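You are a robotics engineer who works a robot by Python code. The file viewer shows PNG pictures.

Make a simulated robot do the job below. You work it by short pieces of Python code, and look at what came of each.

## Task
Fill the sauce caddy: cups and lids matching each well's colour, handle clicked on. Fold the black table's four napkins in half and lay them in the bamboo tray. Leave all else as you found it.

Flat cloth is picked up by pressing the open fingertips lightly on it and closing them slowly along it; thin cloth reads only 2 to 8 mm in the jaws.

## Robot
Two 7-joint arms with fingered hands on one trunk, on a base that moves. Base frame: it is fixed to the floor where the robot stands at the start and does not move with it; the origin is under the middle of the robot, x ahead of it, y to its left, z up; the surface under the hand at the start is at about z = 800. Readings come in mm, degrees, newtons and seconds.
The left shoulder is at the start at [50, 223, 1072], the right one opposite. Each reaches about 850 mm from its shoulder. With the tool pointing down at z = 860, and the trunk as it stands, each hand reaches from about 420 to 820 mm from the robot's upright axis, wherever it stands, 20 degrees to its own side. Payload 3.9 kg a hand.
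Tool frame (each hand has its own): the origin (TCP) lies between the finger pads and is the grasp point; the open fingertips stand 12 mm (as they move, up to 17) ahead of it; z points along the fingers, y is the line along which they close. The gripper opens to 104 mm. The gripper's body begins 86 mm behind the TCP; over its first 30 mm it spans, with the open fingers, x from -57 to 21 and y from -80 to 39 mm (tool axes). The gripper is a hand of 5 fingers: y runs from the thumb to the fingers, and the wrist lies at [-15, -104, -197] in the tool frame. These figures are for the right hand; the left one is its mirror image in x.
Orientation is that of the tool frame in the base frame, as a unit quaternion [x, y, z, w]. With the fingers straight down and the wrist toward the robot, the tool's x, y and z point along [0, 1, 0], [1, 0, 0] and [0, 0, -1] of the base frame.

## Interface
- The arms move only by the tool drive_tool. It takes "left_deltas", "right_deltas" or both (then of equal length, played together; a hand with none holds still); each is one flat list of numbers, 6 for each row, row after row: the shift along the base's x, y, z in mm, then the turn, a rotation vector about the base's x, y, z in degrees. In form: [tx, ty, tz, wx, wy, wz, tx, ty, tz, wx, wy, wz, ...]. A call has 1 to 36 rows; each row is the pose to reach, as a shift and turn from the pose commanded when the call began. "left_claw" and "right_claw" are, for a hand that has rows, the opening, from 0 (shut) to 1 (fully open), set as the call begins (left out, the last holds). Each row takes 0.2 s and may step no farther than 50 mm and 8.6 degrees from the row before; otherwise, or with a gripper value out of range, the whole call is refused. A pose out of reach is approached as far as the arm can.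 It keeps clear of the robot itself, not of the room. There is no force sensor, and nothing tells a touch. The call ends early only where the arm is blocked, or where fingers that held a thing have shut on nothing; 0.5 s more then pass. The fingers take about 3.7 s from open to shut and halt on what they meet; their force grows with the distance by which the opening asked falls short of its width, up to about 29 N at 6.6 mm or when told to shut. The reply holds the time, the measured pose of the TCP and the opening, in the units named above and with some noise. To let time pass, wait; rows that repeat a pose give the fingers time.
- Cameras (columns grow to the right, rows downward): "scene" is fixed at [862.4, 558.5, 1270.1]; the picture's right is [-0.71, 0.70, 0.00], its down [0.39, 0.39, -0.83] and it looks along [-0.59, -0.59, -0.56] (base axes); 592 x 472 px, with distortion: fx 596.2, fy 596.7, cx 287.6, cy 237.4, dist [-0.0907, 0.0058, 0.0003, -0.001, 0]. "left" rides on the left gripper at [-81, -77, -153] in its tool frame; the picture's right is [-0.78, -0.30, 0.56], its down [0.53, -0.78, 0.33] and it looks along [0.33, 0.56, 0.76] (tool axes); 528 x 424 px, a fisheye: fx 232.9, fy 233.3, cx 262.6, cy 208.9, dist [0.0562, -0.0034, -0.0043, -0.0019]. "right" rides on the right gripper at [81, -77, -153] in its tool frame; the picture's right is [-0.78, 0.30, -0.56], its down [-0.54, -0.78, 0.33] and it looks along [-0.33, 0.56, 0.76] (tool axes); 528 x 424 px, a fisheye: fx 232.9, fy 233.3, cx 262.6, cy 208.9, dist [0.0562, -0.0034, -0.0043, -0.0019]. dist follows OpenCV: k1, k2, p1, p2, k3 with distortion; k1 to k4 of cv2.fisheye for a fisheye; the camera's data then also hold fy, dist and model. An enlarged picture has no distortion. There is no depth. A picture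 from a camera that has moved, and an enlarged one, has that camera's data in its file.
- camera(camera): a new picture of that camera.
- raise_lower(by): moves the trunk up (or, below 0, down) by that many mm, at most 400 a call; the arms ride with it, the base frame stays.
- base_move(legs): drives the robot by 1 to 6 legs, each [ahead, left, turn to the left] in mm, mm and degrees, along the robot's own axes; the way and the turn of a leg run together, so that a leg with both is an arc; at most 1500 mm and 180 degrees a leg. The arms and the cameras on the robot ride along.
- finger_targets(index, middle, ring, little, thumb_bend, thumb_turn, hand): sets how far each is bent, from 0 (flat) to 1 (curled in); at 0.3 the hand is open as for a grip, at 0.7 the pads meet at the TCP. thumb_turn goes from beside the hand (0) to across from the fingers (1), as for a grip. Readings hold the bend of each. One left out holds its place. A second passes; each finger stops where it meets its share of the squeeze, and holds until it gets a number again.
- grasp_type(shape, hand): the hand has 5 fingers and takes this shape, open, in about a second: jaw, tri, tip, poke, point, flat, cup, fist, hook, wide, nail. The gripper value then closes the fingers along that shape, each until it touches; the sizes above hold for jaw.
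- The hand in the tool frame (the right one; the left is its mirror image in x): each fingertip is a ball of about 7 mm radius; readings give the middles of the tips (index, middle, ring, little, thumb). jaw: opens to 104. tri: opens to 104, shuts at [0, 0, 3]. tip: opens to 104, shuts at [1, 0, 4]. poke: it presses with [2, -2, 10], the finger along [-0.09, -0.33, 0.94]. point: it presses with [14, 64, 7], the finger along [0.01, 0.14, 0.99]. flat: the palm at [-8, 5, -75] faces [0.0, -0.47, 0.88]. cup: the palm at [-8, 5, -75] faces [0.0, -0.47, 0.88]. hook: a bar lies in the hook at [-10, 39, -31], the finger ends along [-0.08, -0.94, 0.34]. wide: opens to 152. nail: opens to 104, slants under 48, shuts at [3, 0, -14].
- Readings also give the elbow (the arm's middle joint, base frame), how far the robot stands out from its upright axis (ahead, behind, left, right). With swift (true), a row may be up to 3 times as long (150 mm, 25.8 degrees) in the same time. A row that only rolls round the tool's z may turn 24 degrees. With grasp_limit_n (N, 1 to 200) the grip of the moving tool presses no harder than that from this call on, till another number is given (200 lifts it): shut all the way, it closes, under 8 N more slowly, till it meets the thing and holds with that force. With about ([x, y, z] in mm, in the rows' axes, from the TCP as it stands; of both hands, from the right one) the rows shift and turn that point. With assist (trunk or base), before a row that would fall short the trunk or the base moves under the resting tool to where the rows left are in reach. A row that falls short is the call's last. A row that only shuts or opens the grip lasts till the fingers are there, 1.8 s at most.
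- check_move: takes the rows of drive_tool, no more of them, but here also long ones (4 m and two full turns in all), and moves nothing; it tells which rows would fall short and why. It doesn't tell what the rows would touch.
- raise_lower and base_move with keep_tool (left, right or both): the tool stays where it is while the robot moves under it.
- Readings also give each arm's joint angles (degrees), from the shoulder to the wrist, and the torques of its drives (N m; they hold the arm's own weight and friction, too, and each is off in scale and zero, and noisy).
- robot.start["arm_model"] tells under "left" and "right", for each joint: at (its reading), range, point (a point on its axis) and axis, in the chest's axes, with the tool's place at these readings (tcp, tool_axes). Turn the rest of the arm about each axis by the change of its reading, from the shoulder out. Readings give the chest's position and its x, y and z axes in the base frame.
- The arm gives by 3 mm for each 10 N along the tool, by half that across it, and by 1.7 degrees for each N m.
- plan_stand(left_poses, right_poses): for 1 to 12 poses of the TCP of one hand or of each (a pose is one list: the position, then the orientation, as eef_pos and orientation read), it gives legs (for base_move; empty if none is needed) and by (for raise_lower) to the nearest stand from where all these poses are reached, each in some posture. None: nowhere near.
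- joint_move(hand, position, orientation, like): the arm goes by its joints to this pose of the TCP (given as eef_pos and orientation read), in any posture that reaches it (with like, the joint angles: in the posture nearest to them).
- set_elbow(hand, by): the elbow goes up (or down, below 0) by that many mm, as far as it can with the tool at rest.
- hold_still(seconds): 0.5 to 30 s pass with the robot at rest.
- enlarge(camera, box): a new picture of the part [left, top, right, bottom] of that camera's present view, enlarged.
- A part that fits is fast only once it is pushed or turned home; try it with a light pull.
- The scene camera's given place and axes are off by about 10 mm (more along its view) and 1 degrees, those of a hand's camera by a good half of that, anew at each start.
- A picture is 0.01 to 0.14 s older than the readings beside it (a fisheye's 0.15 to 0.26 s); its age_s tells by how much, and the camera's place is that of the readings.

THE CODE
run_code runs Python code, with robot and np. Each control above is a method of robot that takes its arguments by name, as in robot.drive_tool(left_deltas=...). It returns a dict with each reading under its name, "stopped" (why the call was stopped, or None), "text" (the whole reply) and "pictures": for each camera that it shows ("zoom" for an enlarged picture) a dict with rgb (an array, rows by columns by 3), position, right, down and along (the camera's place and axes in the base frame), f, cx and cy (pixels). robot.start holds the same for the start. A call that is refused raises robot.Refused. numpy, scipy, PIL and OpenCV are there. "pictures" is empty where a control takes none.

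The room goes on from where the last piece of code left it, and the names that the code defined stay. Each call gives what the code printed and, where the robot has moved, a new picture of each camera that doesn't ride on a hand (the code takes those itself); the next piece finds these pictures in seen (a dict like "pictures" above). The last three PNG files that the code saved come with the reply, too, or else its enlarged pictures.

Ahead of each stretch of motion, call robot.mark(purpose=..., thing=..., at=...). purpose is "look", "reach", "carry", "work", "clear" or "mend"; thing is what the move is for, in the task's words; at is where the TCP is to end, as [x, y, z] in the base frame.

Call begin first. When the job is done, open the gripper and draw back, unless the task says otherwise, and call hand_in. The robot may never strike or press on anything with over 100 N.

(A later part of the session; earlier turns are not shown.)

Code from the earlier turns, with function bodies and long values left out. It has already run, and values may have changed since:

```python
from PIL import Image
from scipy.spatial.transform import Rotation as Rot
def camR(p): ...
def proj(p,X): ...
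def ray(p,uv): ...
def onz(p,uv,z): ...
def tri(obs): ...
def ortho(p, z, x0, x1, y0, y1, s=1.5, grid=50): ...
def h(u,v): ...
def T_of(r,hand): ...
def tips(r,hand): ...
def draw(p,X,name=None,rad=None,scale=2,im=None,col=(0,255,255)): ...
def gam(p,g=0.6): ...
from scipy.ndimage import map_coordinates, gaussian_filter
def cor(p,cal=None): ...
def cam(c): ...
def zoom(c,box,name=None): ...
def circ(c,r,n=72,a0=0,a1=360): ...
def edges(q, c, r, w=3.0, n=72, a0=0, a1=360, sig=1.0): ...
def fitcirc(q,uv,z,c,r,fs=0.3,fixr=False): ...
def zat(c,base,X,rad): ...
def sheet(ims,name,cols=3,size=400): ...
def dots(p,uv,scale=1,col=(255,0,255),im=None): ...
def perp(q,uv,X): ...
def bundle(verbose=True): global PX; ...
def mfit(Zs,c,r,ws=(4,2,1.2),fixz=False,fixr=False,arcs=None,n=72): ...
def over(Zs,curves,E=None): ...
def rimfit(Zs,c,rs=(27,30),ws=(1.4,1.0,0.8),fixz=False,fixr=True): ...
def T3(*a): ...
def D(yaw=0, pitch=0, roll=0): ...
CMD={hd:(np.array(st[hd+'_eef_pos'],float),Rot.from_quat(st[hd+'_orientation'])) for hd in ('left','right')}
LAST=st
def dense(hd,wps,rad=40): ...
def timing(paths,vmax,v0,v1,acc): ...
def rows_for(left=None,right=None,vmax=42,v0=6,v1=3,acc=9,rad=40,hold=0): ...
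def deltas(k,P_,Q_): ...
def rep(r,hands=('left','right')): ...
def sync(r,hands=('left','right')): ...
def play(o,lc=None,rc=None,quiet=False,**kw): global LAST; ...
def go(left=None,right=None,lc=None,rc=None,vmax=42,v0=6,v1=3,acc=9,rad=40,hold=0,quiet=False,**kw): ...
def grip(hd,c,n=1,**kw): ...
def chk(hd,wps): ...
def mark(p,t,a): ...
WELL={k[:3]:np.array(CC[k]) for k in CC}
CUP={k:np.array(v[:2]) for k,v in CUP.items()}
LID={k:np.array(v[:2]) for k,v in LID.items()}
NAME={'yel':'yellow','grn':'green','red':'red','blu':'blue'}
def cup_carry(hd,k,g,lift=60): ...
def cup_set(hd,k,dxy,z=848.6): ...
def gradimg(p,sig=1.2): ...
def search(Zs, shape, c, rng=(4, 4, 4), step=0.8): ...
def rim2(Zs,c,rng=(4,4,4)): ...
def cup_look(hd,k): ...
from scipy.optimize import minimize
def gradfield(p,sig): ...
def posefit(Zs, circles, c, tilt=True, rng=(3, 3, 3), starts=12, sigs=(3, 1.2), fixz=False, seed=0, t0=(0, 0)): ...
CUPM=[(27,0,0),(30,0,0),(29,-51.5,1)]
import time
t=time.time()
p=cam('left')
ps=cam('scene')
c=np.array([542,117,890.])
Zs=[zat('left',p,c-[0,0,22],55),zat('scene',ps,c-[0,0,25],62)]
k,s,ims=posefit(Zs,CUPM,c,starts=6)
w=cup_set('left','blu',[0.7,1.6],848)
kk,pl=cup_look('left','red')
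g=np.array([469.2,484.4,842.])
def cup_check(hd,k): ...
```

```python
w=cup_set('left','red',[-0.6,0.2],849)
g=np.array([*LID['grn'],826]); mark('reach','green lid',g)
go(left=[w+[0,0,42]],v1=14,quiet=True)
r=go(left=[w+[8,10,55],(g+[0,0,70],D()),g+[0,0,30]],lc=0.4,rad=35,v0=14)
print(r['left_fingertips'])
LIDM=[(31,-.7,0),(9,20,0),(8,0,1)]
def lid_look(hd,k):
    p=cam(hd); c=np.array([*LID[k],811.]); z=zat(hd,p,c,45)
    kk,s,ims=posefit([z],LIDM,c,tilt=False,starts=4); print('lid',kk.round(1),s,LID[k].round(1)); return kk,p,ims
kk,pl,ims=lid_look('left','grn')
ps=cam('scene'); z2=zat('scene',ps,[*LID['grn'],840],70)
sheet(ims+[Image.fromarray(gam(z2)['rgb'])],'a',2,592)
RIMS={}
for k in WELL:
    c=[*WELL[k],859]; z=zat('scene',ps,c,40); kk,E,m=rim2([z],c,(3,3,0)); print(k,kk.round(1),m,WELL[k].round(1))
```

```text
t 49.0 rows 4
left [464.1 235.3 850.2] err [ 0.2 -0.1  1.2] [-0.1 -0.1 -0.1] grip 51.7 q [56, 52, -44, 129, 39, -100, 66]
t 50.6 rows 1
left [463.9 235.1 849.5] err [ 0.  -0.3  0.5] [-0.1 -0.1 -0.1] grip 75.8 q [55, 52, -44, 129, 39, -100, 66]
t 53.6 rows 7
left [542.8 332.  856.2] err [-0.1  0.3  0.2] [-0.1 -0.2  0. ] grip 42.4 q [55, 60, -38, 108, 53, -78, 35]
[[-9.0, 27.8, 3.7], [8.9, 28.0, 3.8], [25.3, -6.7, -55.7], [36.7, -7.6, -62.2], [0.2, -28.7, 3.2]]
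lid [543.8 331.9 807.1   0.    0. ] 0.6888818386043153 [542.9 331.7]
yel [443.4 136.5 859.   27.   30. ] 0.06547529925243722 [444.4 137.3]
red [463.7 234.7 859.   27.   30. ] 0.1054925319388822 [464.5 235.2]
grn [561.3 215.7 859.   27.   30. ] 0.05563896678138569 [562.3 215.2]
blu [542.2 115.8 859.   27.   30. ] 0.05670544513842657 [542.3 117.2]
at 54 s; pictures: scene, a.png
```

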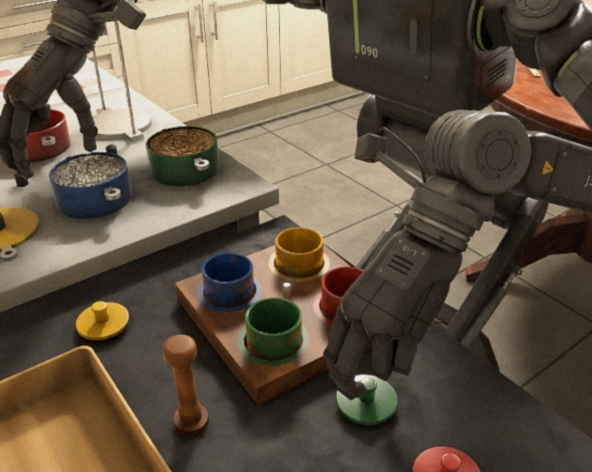

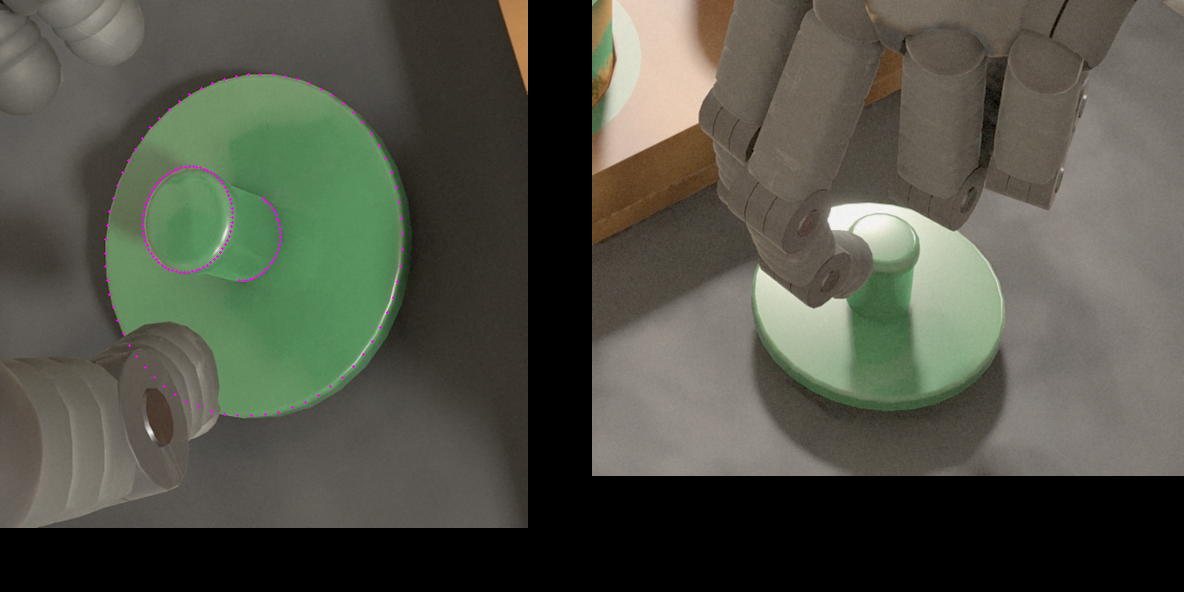

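```python
RIMC={'yel':np.array([443.7,136.8]),'red':np.array([464.0,235.0]),'grn':np.array([561.6,215.9]),'blu':np.array([542.5,116.1])}
def lid_carry(hd,k,g,Rr=None,via=[]):
    go(**{hd:[g]},vmax=16)
    r=grip(hd,0.0,grasp_limit_n=15); print(r[hd+'_fingertips'],r[hd+'_bend'])
    mark('carry',NAME[k]+' lid',[*RIMC[k],879])
    Rr=CMD[hd][1] if Rr is None else Rr
    return go(**{hd:[[*g[:2],912]]+via+[([*RIMC[k],915],Rr),[*RIMC[k],897]]},rad=35)
def lid_check(hd,k,dz=-16):
    r=LAST; p=cam(hd); ps=cam('scene'); c=np.array(r[hd+'_eef_pos'])+[0,0,dz]
    Zs=[zat(hd,p,c-[0,0,10],50),zat('scene',ps,c-[0,0,10],52)]
    kk,s,ims=posefit(Zs,[(31,-.7,0),(31,-4,1),(9,20,0),(8,0,1)],c,starts=8); 
    ims=[dots(z,proj(cor(z),circ([*RIMC[k],859],30)),im=im,col=(0,255,255)) for z,im in zip(Zs,ims)]
    sheet(ims,'a',2,592)
    b=kk[:3]+Rot.from_rotvec(np.radians([kk[3],kk[4],0])).apply([0,0,-11]); print(kk.round(1),round(s,2),'bottom',b.round(1),'cup',RIMC[k].round(1)); return kk,b
lid_carry('left','grn',np.array([542.9,331.3,826.5]))
kk,b=lid_check('left','grn')
```

```text
t 54.6 rows 3
left [542.9 332.  826.5] err [0.  0.7 0. ] [-0.1 -0.2  0. ] grip 42.6 q [52, 60, -38, 107, 50, -74, 35]
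t 57.0 rows 1
left [543.  331.8 826.8] err [0.1 0.5 0.3] [-0.1 -0.2  0. ] grip 7.9 q [52, 60, -38, 107, 50, -74, 35]
[[-8.8, 7.1, 4.0], [8.4, 11.2, 3.3], [24.9, -6.8, -60.0], [36.4, -7.7, -66.6], [0.2, -14.9, 2.8]] [0.7, 0.68, 0.98, 0.99, 0.65, 1.0]
t 59.2 rows 9
left [562.  215.8 897.5] err [ 0.4 -0.1  0.5] [ 0.  -0.2  0. ] grip 7.5 q [68, 42, -44, 108, 45, -94, 44]
[561.  218.2 882.2   1.2   2.4] 0.45 bottom [560.6 218.4 871.2] cup [561.6 215.9]
at 59 s; pictures: scene, a.png
```

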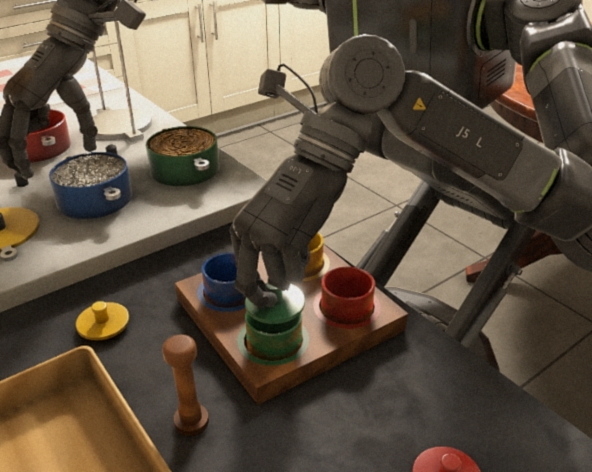

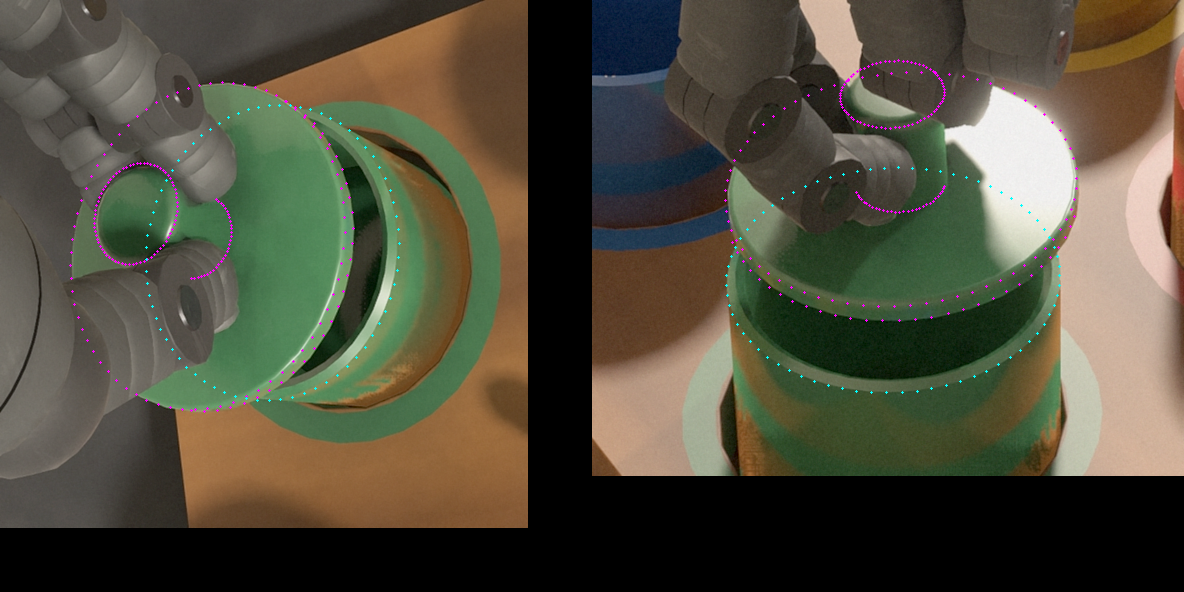

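```python
def lid_check(hd,k,dz=-15.5):
    r=LAST; p=cam(hd); ps=cam('scene'); c=np.array(r[hd+'_eef_pos'])+[0,0,dz]
    Zs=[zat(hd,p,c-[0,0,12],50),zat('scene',ps,c-[0,0,12],52)]
    kk,s,ims=posefit(Zs,[(31,-.7,0),(31,-4,1),(9,20,0),(8,0,1)],c,starts=8)
    kc,s2,_=posefit(Zs,[(27,0,1),(30,0,1)],[*RIMC[k],859],tilt=False,fixz=True,rng=(1.5,1.5,0),starts=4)
    ims=[dots(z,proj(cor(z),circ(kc[:3],30)),im=im,col=(0,255,255)) for z,im in zip(Zs,ims)]
    sheet(ims,'a',2,592)
    print('lid',kk.round(1),round(s,2),'cup',kc.round(1),round(s2,2),RIMC[k].round(1)); return kk,kc
for i in range(3): kk,kc=lid_check('left','grn')
```

```text
lid [561.2 218.3 881.8   2.1   2.7] 0.44 cup [561.2 215.7 859.    0.    0. ] 0.58 [561.6 215.9]
lid [561.  218.2 882.2   1.    2.3] 0.45 cup [561.2 215.7 859.    0.    0. ] 0.58 [561.6 215.9]
lid [561.1 218.3 882.1   1.7   2.6] 0.45 cup [561.2 215.6 859.    0.    0. ] 0.58 [561.6 215.9]
at 59 s; pictures: a.png
```

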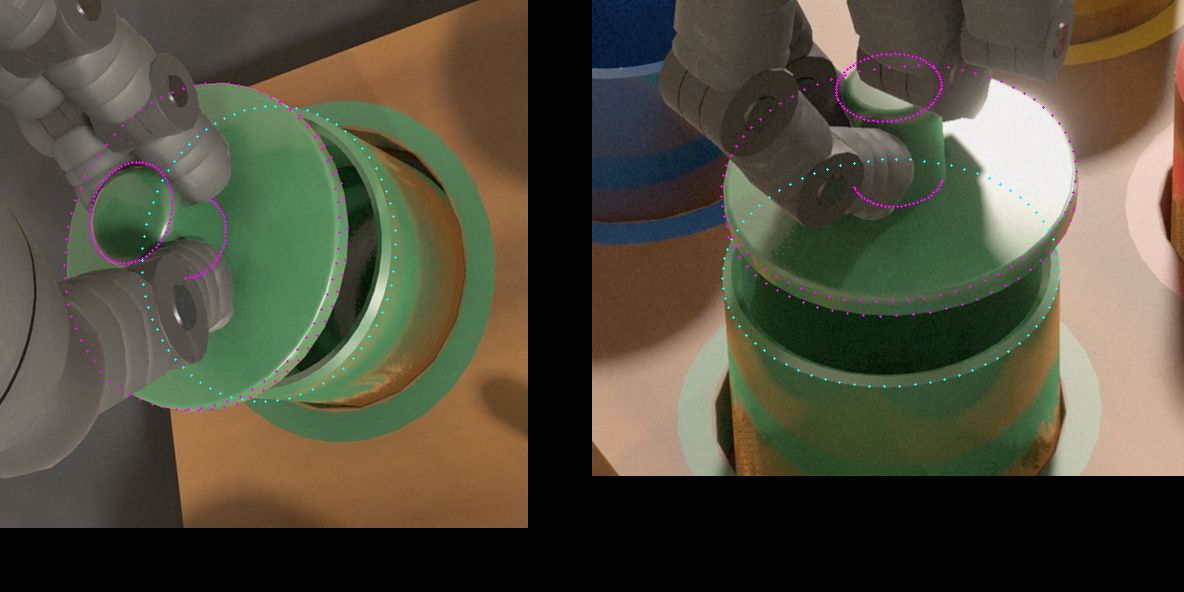

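```python
def aligned(hd,kk,tgt,gain=1.0):
    Rc=Rot.from_rotvec(-gain*np.radians([kk[3],kk[4],0])); p,Rr=CMD[hd]
    return (np.array(tgt,float)-Rc.apply(kk[:3]-p),Rc*Rr)
kk=np.array([561.1,218.2,882.1,1.4,2.4])
a=aligned('left',kk,[561.4,216.0,874]); b=aligned('left',kk,[561.4,216.0,861.5])
r=go(left=[a,b],vmax=7,v0=4,v1=2,rad=3,hold=1)
print(r['left_joint torques'])
kk,kc=lid_check('left','grn')
```

```text
t 60.5 rows 6
left [561.4 213.7 879.2] err [ 0.1 -0.4  2.7] [ 0.  -0.3  0. ] grip 7.5 q [64, 44, -45, 110, 43, -88, 46]
[11.94, 3.83, 5.85, 1.57, -0.53, 0.46, 0.14]
lid [561.  215.6 863.9  -0.1   0.3] 0.43 cup [559.6 216.1 859.    0.    0. ] 0.41 [561.6 215.9]
at 61 s; pictures: scene, a.png
```

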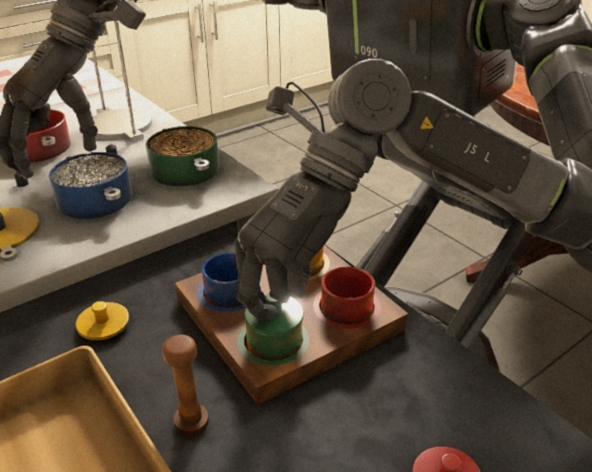

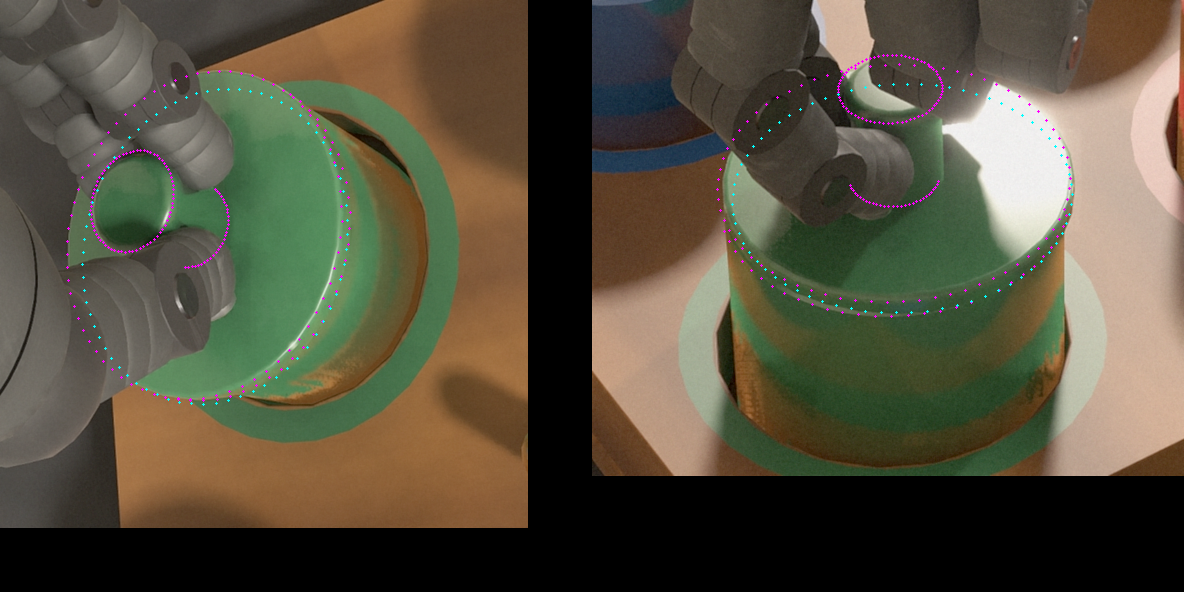

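```python
mark('work','green lid',CMD['left'][0]-[0,0,8])
p0=CMD['left'][0].copy()
r=go(left=[p0-[0,0,9]],vmax=4,v0=3,v1=2,hold=1,lc=0.0,grasp_limit_n=29)
print(r['left_joint torques'],r['left_fingertips'])
kk,kc=lid_check('left','grn',-14)
```

```text
t 61.6 rows 4
left [561.3 211.8 877.6] err [ 0.  -2.3 10.1] [-0.1 -0.9 -0.2] grip 6.2 q [64, 44, -45, 110, 42, -88, 46]
[7.34, 4.22, 1.74, -1.46, -0.36, -0.91, 0.0] [[-6.5, 2.5, 3.0], [11.0, 11.0, 3.6], [25.1, -3.3, -66.1], [37.2, -6.3, -69.9], [1.1, -11.6, 1.8]]
lid [561.6 215.5 865.4   0.7   1.5] 0.39 cup [561.1 216.6 859.    0.    0. ] 0.41 [561.6 215.9]
at 62 s; pictures: scene, a.png
```

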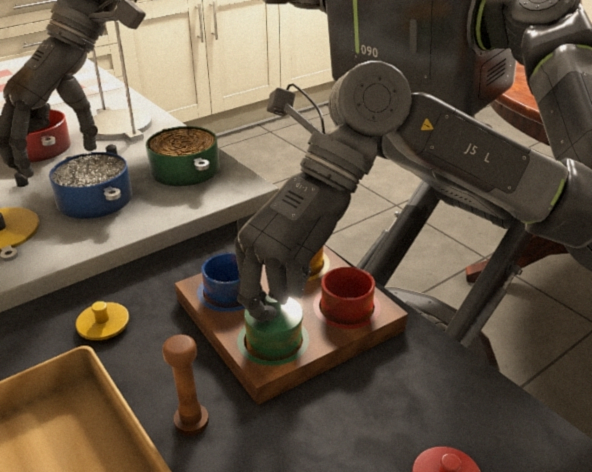

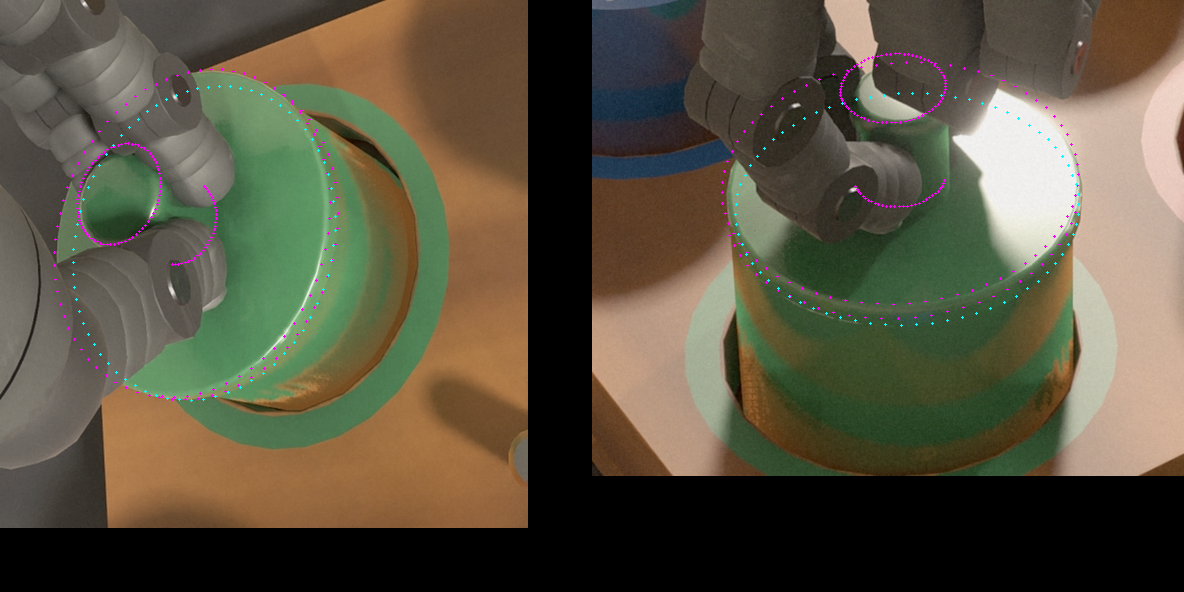

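```python
ps=cam('scene'); zb=zat('scene',ps,[561.5,216,845],48)
r=go(left=[[p0[0],p0[1],883]],vmax=6,v0=4,v1=2,hold=1,lc=0.0,grasp_limit_n=15)
print(r['left_joint torques'],r['left_fingertips'])
kk,kc=lid_check('left','grn',-14)
za=zat('scene',ps,[561.5,216,845],48)
sheet([Image.fromarray(gam(z)['rgb']) for z in (zb,za)],'b',2,592)
```

```text
t 62.8 rows 4
left [561.4 214.  883.6] err [ 0.1 -0.1  0.6] [ 0.  -0.3  0. ] grip 6.1 q [65, 44, -44, 110, 43, -89, 46]
[13.64, 3.7, 7.26, 1.68, -0.61, 0.57, 0.14] [[-7.0, -1.2, 0.3], [9.6, 16.1, 4.8], [25.1, -3.3, -66.1], [37.2, -6.3, -69.9], [2.5, -7.9, 0.6]]
lid [563.9 215.7 868.8  -3.3   5.3] 0.39 cup [563.7 216.3 859.    0.    0. ] 0.48 [561.6 215.9]
at 63 s; pictures: scene, a.png, b.png
```

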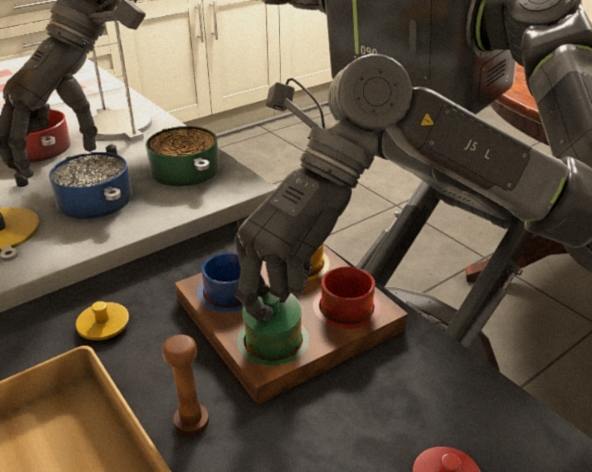

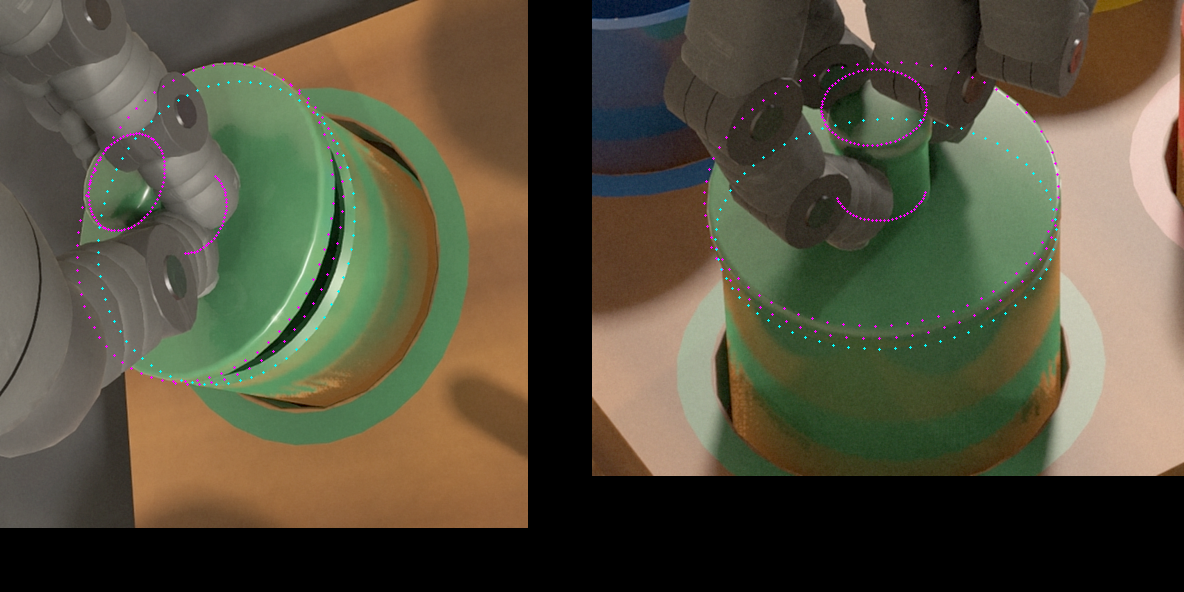

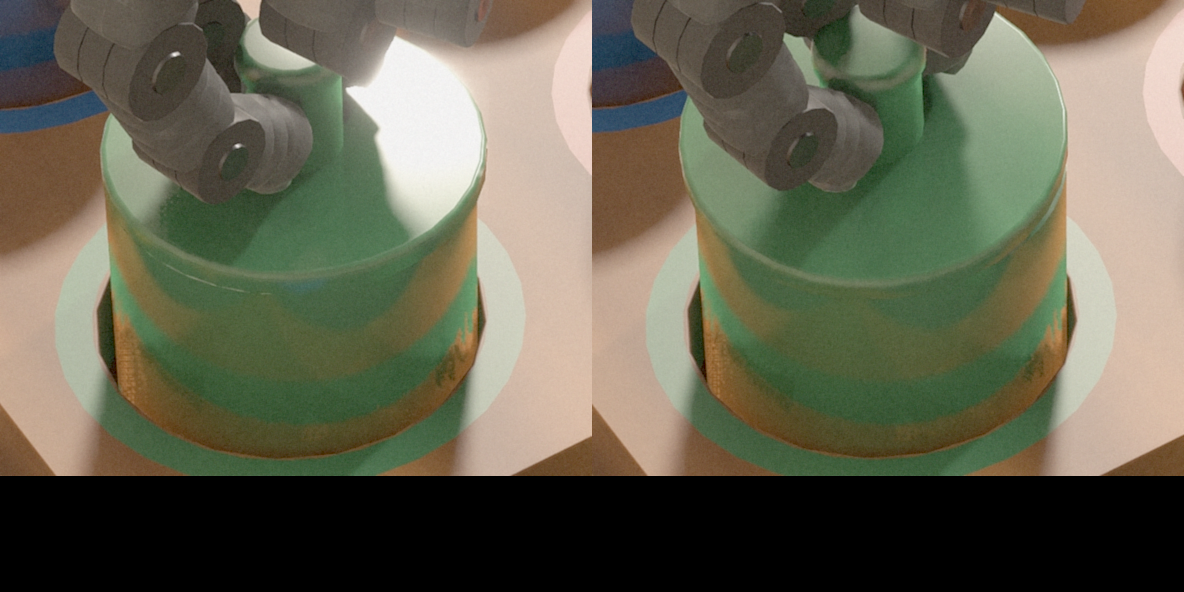

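```python
mark('carry','green lid',[p0[0],p0[1],878])
go(left=[[p0[0],p0[1],878]],vmax=4,v0=4,v1=2)
mark('clear','green lid',[p0[0],p0[1],915])
r=grip('left',0.4)
ps=cam('scene'); zb=zat('scene',ps,[561.5,216,855],48)
g=np.array([*LID['red'],826.5]); mark('reach','red lid',g)
go(left=[[p0[0],p0[1],922],(g+[0,0,80],D()),g+[0,0,28]],rad=30)
kk,pl,ims=lid_look('left','red')
ps=cam('scene'); za=zat('scene',ps,[561.5,216,855],48); zc=zat('left',pl,[561.5,216,855],48)
LIDM2=[(31,-.7,0),(31,-4,1),(9,20,0),(8,0,1)]
k2,s,ims2=posefit([za,zc],LIDM2,[561.5,216,863.5]); print(k2.round(1),s)
sheet([Image.fromarray(gam(z)['rgb']) for z in (za,zc)],'a',2,592)
```

```text
t 63.5 rows 2
left [561.6 213.9 881. ] err [ 0.3 -0.2  3. ] [ 0.3 -0.5  0.1] grip 6.2 q [64, 44, -44, 110, 42, -89, 46]
t 65.4 rows 1
left [561.8 213.8 878.6] err [ 0.5 -0.3  0.6] [-0.1 -0.2  0. ] grip 42.2 q [64, 44, -44, 110, 43, -89, 46]
t 68.0 rows 11
left [560.3 440.7 854.2] err [-0.2  0.6 -0.3] [ 0.2  0.1 -0.2] grip 42.2 q [53, 65, -33, 92, 63, -70, 16]
lid [562.2 441.2 808.3   0.    0. ] 0.7208770666988826 [560.5 440.1]
[564.4 218.8 863.    1.   -0.8] 0.5107026253460009
at 68 s; pictures: scene, a.png
```

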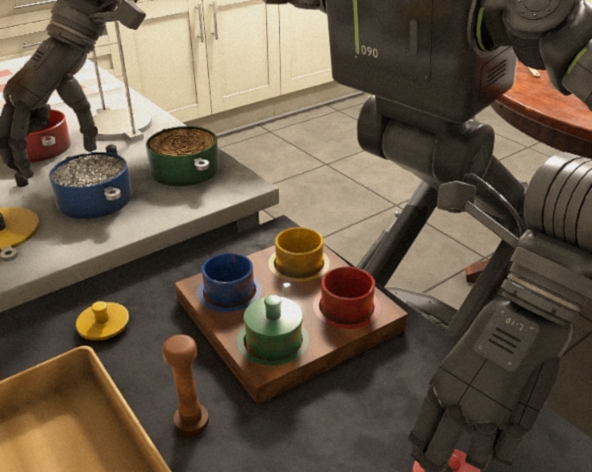

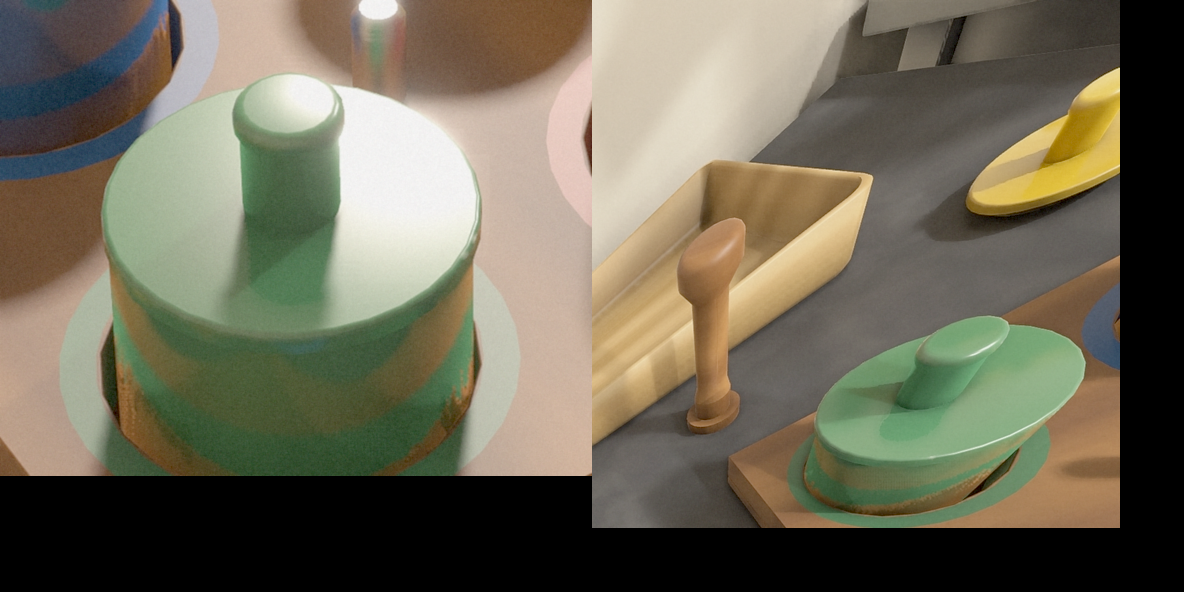

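```python
def lid_carry(hd,k,g,Rr=None,via=[],zt=915):
    go(**{hd:[g]},vmax=16)
    r=grip(hd,0.0,grasp_limit_n=8); print(r[hd+'_fingertips'],r[hd+'_bend'])
    mark('carry',NAME[k]+' lid',[*RIMC[k],879])
    Rr=CMD[hd][1] if Rr is None else Rr
    return go(**{hd:[[*g[:2],zt-3]]+via+[([*RIMC[k],zt],Rr),[*RIMC[k],897]]},rad=35)
lid_carry('left','red',np.array([561.1,439.6,826.8]))
kk,kc=lid_check('left','red')
```

```text
t 69.0 rows 3
left [561.3 439.7 826.7] err [ 0.2  0.1 -0.1] [ 0.2  0.1 -0.2] grip 42.2 q [50, 65, -33, 92, 61, -66, 16]
t 71.6 rows 1
left [561.3 440.  826.9] err [0.2 0.4 0.1] [ 0.2  0.1 -0.2] grip 10.9 q [50, 65, -33, 92, 61, -66, 16]
[[-8.9, 8.3, 4.2], [8.6, 11.6, 3.7], [25.2, -7.4, -60.0], [36.5, -8.2, -66.2], [0.4, -16.1, 3.4]] [0.7, 0.67, 0.98, 1.0, 0.64, 1.0]
t 74.5 rows 12
left [464.2 235.2 897.8] err [0.2 0.2 0.8] [ 0.2  0.1 -0.1] grip 10.3 q [60, 54, -39, 129, 51, -97, 53]
lid [462.6 236.9 882.2  -0.4   1.3] 0.47 cup [464.  234.8 859.    0.    0. ] 0.51 [464. 235.]
at 75 s; pictures: scene, a.png
```

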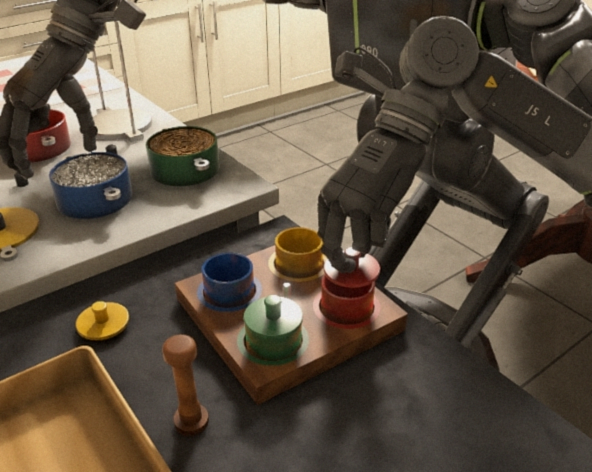

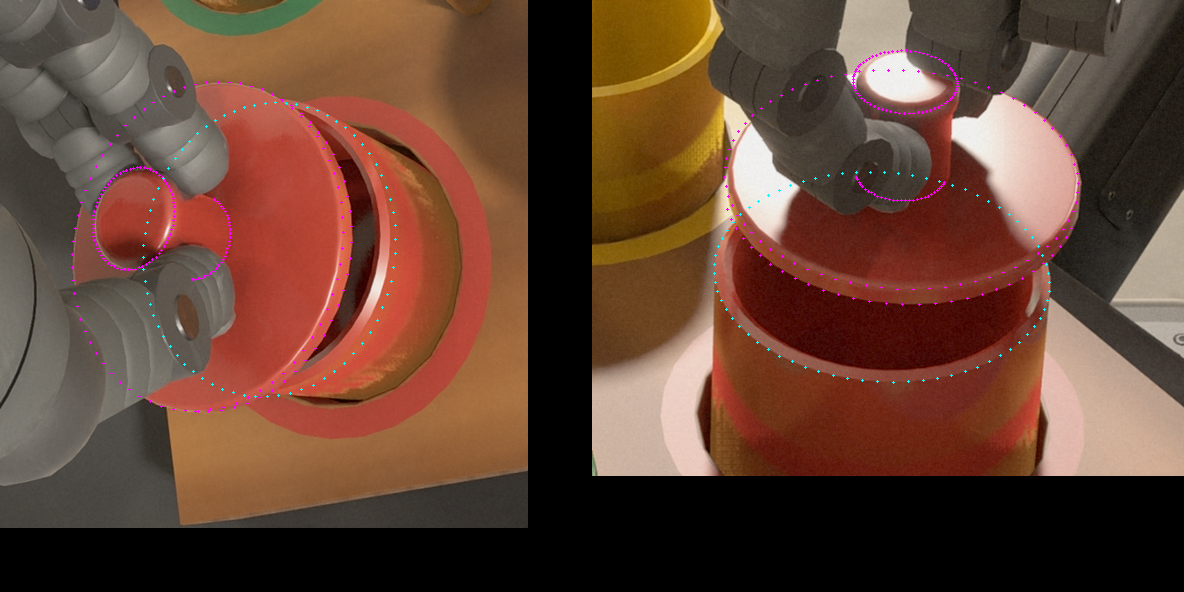

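```python
def lid_set(hd,k,kk,kc):
    t=(kc[:2]+RIMC[k])/2
    a=aligned(hd,kk,[*t,874]); b=aligned(hd,kk,[*t,860.5])
    r=go(**{hd:[a,b]},vmax=7,v0=4,v1=2,rad=3,hold=1)
    kk,kc=lid_check(hd,k)
    return kk
kk=lid_set('left','red',kk,kc)
if abs(kk[2]-863.5)<1.6 and np.hypot(*kk[3:])<3:
    p0=CMD['left'][0].copy(); mark('clear','red lid',p0+[0,0,45]); grip('left',0.4)
    g=np.array([*LID['blu'],826.5]); mark('reach','blue lid',g)
    go(left=[[p0[0],p0[1],925],[520,330,922],(g+[0,0,75],D()),g+[0,0,28]],rad=30)
    kk,pl,ims=lid_look('left','blu')
```

```text
t 75.6 rows 5
left [465.5 232.4 878.8] err [ 0.4 -0.5  3.4] [-0.2 -0.1 -0.2] grip 10.7 q [57, 55, -40, 130, 47, -94, 54]
lid [464.4 234.2 863.5   1.8   1.9] 0.45 cup [462.3 234.7 859.    0.    0. ] 0.38 [464. 235.]
t 77.3 rows 1
left [465.3 232.6 876.2] err [ 0.2 -0.3  0.8] [-0.2  0.  -0.2] grip 42.9 q [57, 55, -41, 130, 47, -94, 54]
t 80.3 rows 13
left [669.3 427.7 854.5] err [0.1 0.6 0. ] [-0.2  0.   0.2] grip 42.6 q [70, 45, -38, 64, 55, -70, 5]
lid [670.9 428.6 808.2   0.    0. ] 0.713926693276876 [669.2 427.1]
at 80 s; pictures: scene, a.png
```

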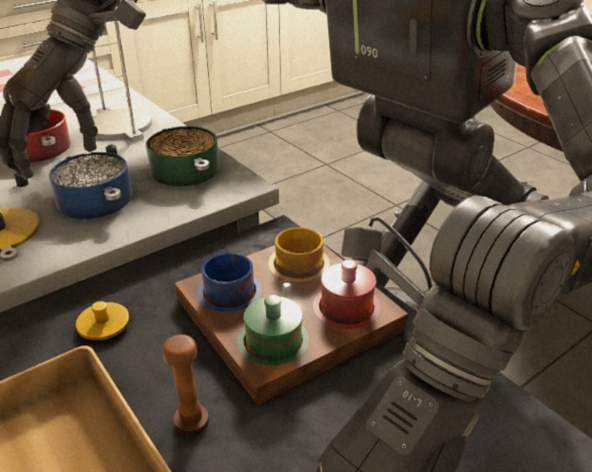

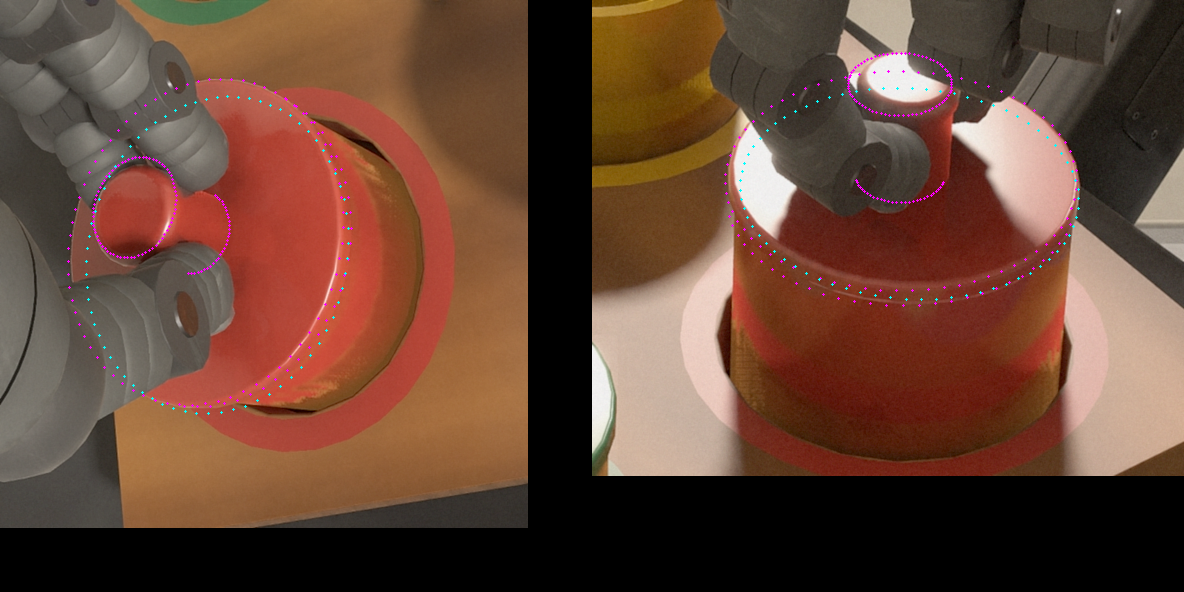

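```python
lid_carry('left','blu',np.array([669.8,427.0,826.6]),zt=928)
kk,kc=lid_check('left','blu')
```

```text
t 81.4 rows 3
left [670.3 426.9 826.8] err [ 0.5 -0.1  0.2] [-0.2  0.   0.2] grip 42.6 q [68, 45, -38, 63, 54, -67, 4]
t 83.8 rows 1
left [670.2 427.1 826.3] err [ 0.4  0.1 -0.3] [-0.2  0.   0.2] grip 9.1 q [68, 45, -38, 63, 54, -67, 4]
[[-9.2, 7.4, 3.4], [8.2, 9.3, 3.3], [25.0, -6.8, -61.5], [35.8, -7.5, -67.0], [0.3, -17.0, 2.5]] [0.69, 0.68, 0.99, 1.0, 0.63, 1.0]
t 87.8 rows 15
left [542.7 116.1 897.2] err [0.2 0.  0.2] [0.  0.  0.2] grip 8.8 q [71, 29, -51, 110, 39, -102, 55]
lid [540.5 116.6 881.9  -1.3   0.2] 0.46 cup [542.  115.7 859.    0.    0. ] 0.5 [542.5 116.1]
at 88 s; pictures: scene, a.png
```

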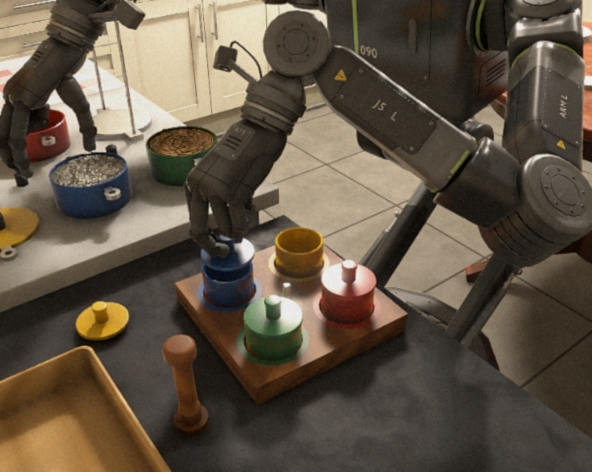

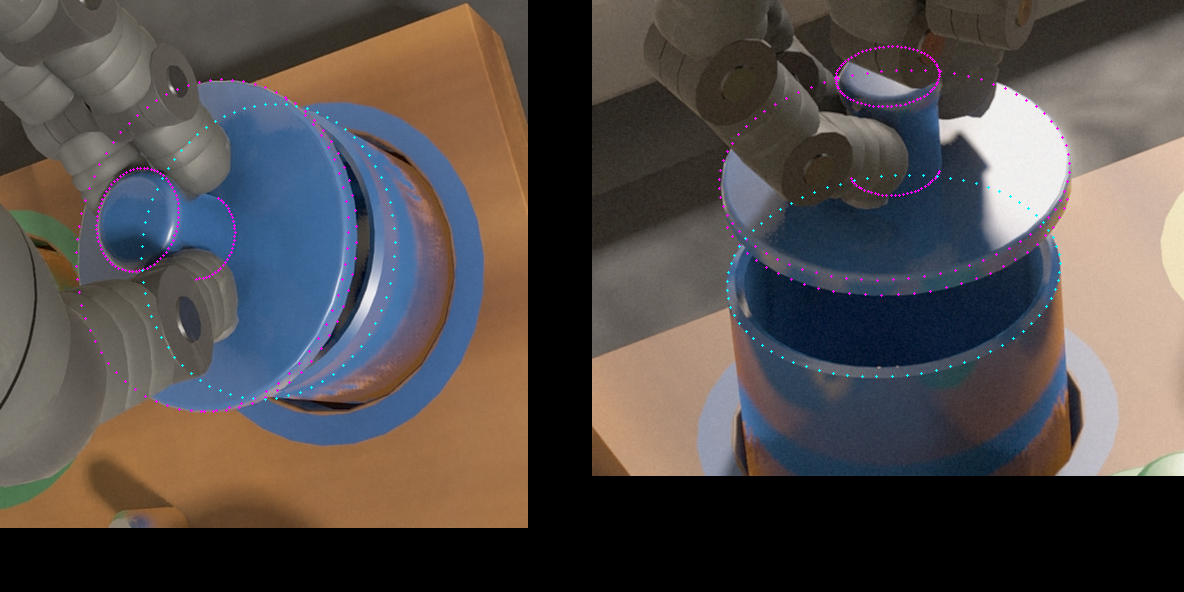

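```python
kk=lid_set('left','blu',kk,kc)
if abs(kk[2]-863.5)<1.6 and np.hypot(*kk[3:])<3.5:
    p0=CMD['left'][0].copy(); mark('clear','blue lid',[640,335,950]); grip('left',0.4)
    go(left=[[p0[0],p0[1],935],([640,335,950],D())],rad=35)
    g=np.array([*LID['yel'],826.5]); mark('reach','yellow lid',g)
    go(right=[(g+[-5,-10,100],D()),g+[0,0,28]],rc=0.4,rad=50)
    kk,pr,ims=lid_look('right','yel')
```

```text
t 88.9 rows 5
left [544.2 115.5 878.6] err [0.  0.5 3. ] [-0.1 -0.3  0.2] grip 9.0 q [70, 29, -53, 109, 36, -100, 55]
lid [541.8 116.  864.3   0.9  -1.3] 0.43 cup [540.6 116.  859.    0.    0. ] 0.4 [542.5 116.1]
t 90.6 rows 1
left [544.1 115.8 876.2] err [-0.1  0.8  0.6] [ 0.  -0.1  0.2] grip 41.3 q [70, 29, -53, 109, 36, -100, 55]
t 94.1 rows 11
left [640.1 335.1 950. ] err [0.1 0.1 0. ] [-0. -0.  0.] grip 41.0 q [77, 44, -39, 81, 52, -87, 20]
t 96.2 rows 9
right [673.7  36.8 854.5] err [ 0.1 -0.5  0. ] [0.1 0.1 0. ] grip 40.0 q [97, 2, -91, 58, -123, 68, -118]
lid [674.5  36.4 805.6   0.    0. ] 0.7784413858197935 [673.6  37.3]
at 96 s; pictures: scene, a.png
```

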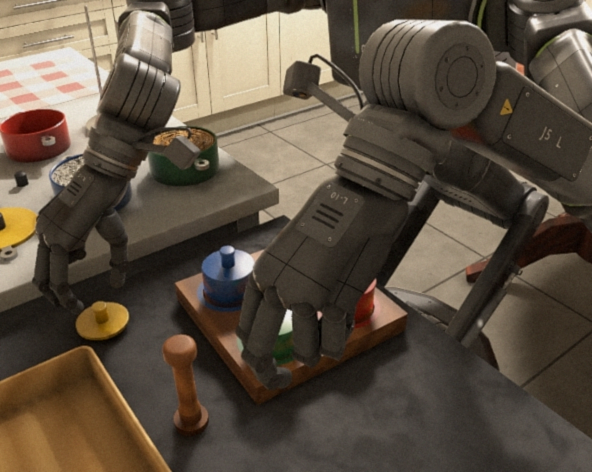

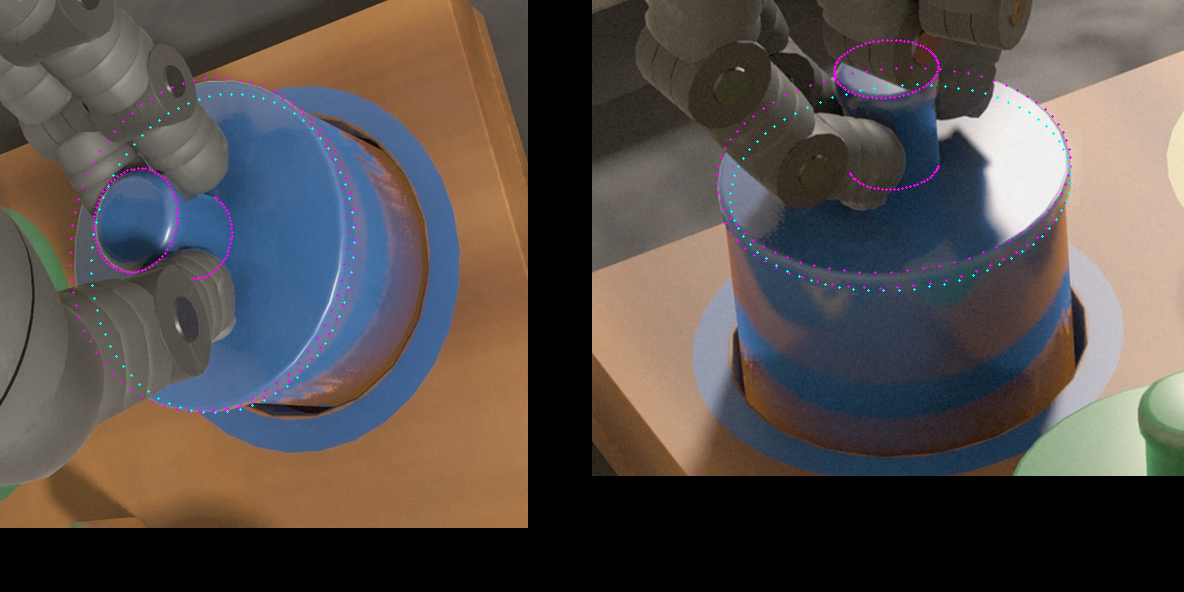

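```python
lid_carry('right','yel',np.array([673.8,38.6,826.6]),zt=928)
kk,kc=lid_check('right','yel')
```

```text
t 97.1 rows 3
right [674.1  38.1 826.8] err [ 0.3 -0.5  0.2] [ 0.1  0.1 -0.2] grip 40.0 q [94, 2, -93, 57, -124, 66, -117]
t 99.0 rows 1
right [674.   38.2 827. ] err [ 0.2 -0.4  0.4] [0.2 0.  0. ] grip 8.8 q [94, 2, -93, 57, -124, 66, -117]
[[8.6, 11.6, 3.9], [-8.2, 13.5, 4.4], [-25.2, -7.1, -60.2], [-35.8, -8.2, -65.5], [-0.3, -13.5, 3.0]] [0.66, 0.66, 0.98, 0.99, 0.67, 1.0]
t 102.2 rows 13
right [443.1 136.6 897.4] err [-0.6 -0.2  0.4] [ 0.2  0.  -0.2] grip 8.8 q [104, -4, -91, 97, -121, 95, -80]
lid [444.3 135.1 880.5   0.8   0.9] 0.4 cup [444.7 136.9 859.    0.    0. ] 0.41 [443.7 136.8]
at 102 s; pictures: scene, a.png
```

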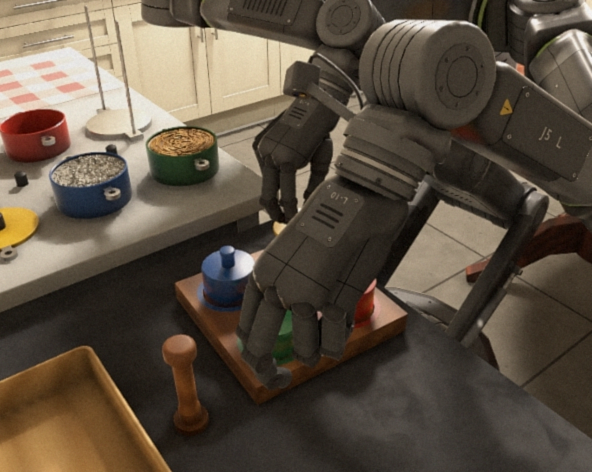

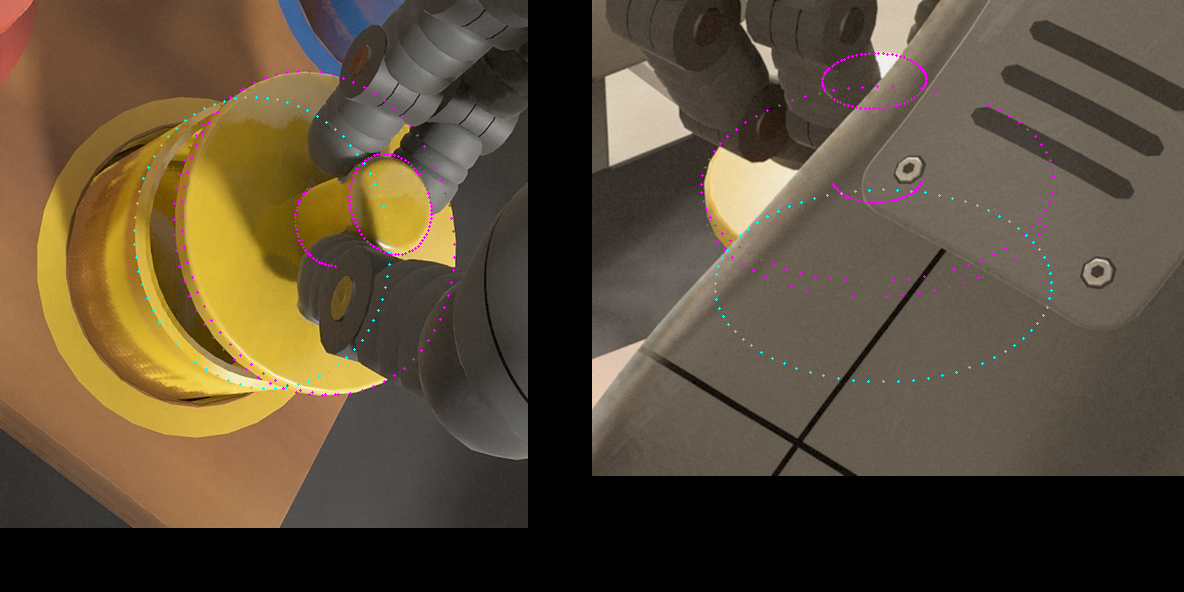

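```python
kk=np.array([443.7,135.6,881.7,0.5,0.5]); t=[444.2,136.9]
a=aligned('right',kk,[*t,874]); b=aligned('right',kk,[*t,860.5])
r=go(right=[a,b],vmax=7,v0=4,v1=2,rad=3,hold=1)
p=cam('right'); z=zat('right',p,[*t,855],50)
kk,s,ims=posefit([z],LIDM2,[*t,863.5],starts=6); print(kk.round(1),s); sheet(ims,'a',1,528)
```

```text
t 103.4 rows 5
right [443.8 138.3 879.1] err [-0.3  0.1  3.3] [0.2 0.  0. ] grip 9.8 q [103, -4, -93, 97, -123, 94, -79]
[445.9 135.9 861.8  -1.2   0.4] 0.5203793168212046
at 103 s; pictures: scene, a.png
```

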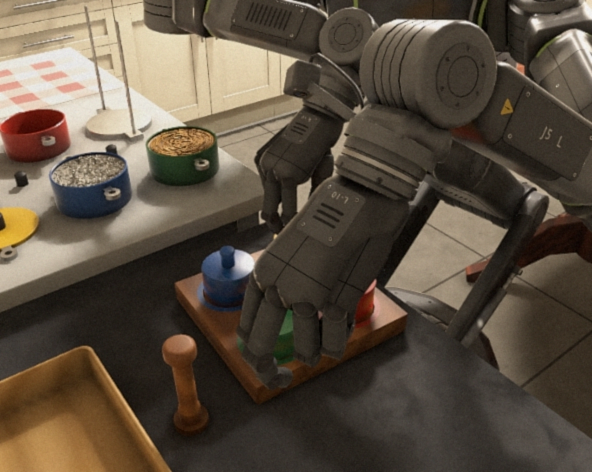

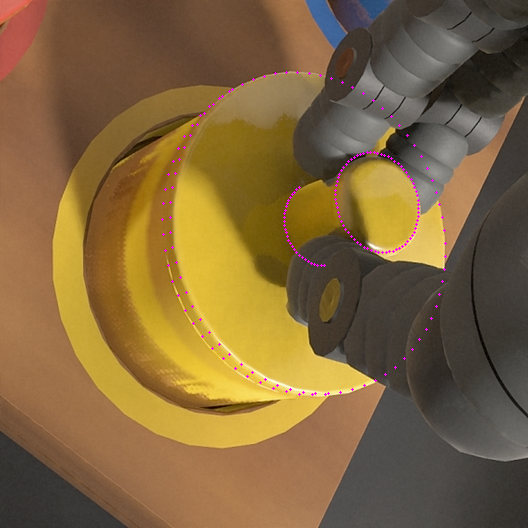

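```python
p0=CMD['right'][0].copy(); mark('clear','yellow lid',[480,-90,1000]); grip('right',0.4)
go(right=[[p0[0],p0[1],935],([480,-90,1000],D())],rad=35)
for yw in (0,-15):
    chk('left',[([682,224,940],D(yw)),([682,224,903],D(yw)),([682,224,1003],D(yw)),([503,176,1003],D(yw)),([503,176,915],D(yw))])
```

```text
t 105.1 rows 1
right [444.  138.2 876.3] err [-0.1 -0.   0.5] [-0.1  0.1 -0.2] grip 40.4 q [102, -4, -93, 97, -123, 94, -79]
t 108.5 rows 11
right [480.2 -90.8 999.9] err [ 0.2 -0.8 -0.1] [-0.  -0.  -0.2] grip 40.6 q [111, 36, -80, 117, -110, 94, -102]
left every row is in reach
left fingertips at the last pose, as now bent (base frame): [[530.0, 167.0, 911.0], [531.0, 184.0, 911.0], [496.0, 201.0, 970.0], [494.0, 213.0, 977.0], [474.0, 176.0, 912.0]]
left every row is in reach
left fingertips at the last pose, as now bent (base frame): [[527.0, 161.0, 911.0], [532.0, 177.0, 911.0], [503.0, 202.0, 970.0], [504.0, 214.0, 977.0], [475.0, 184.0, 912.0]]
at 108 s; pictures: scene
```

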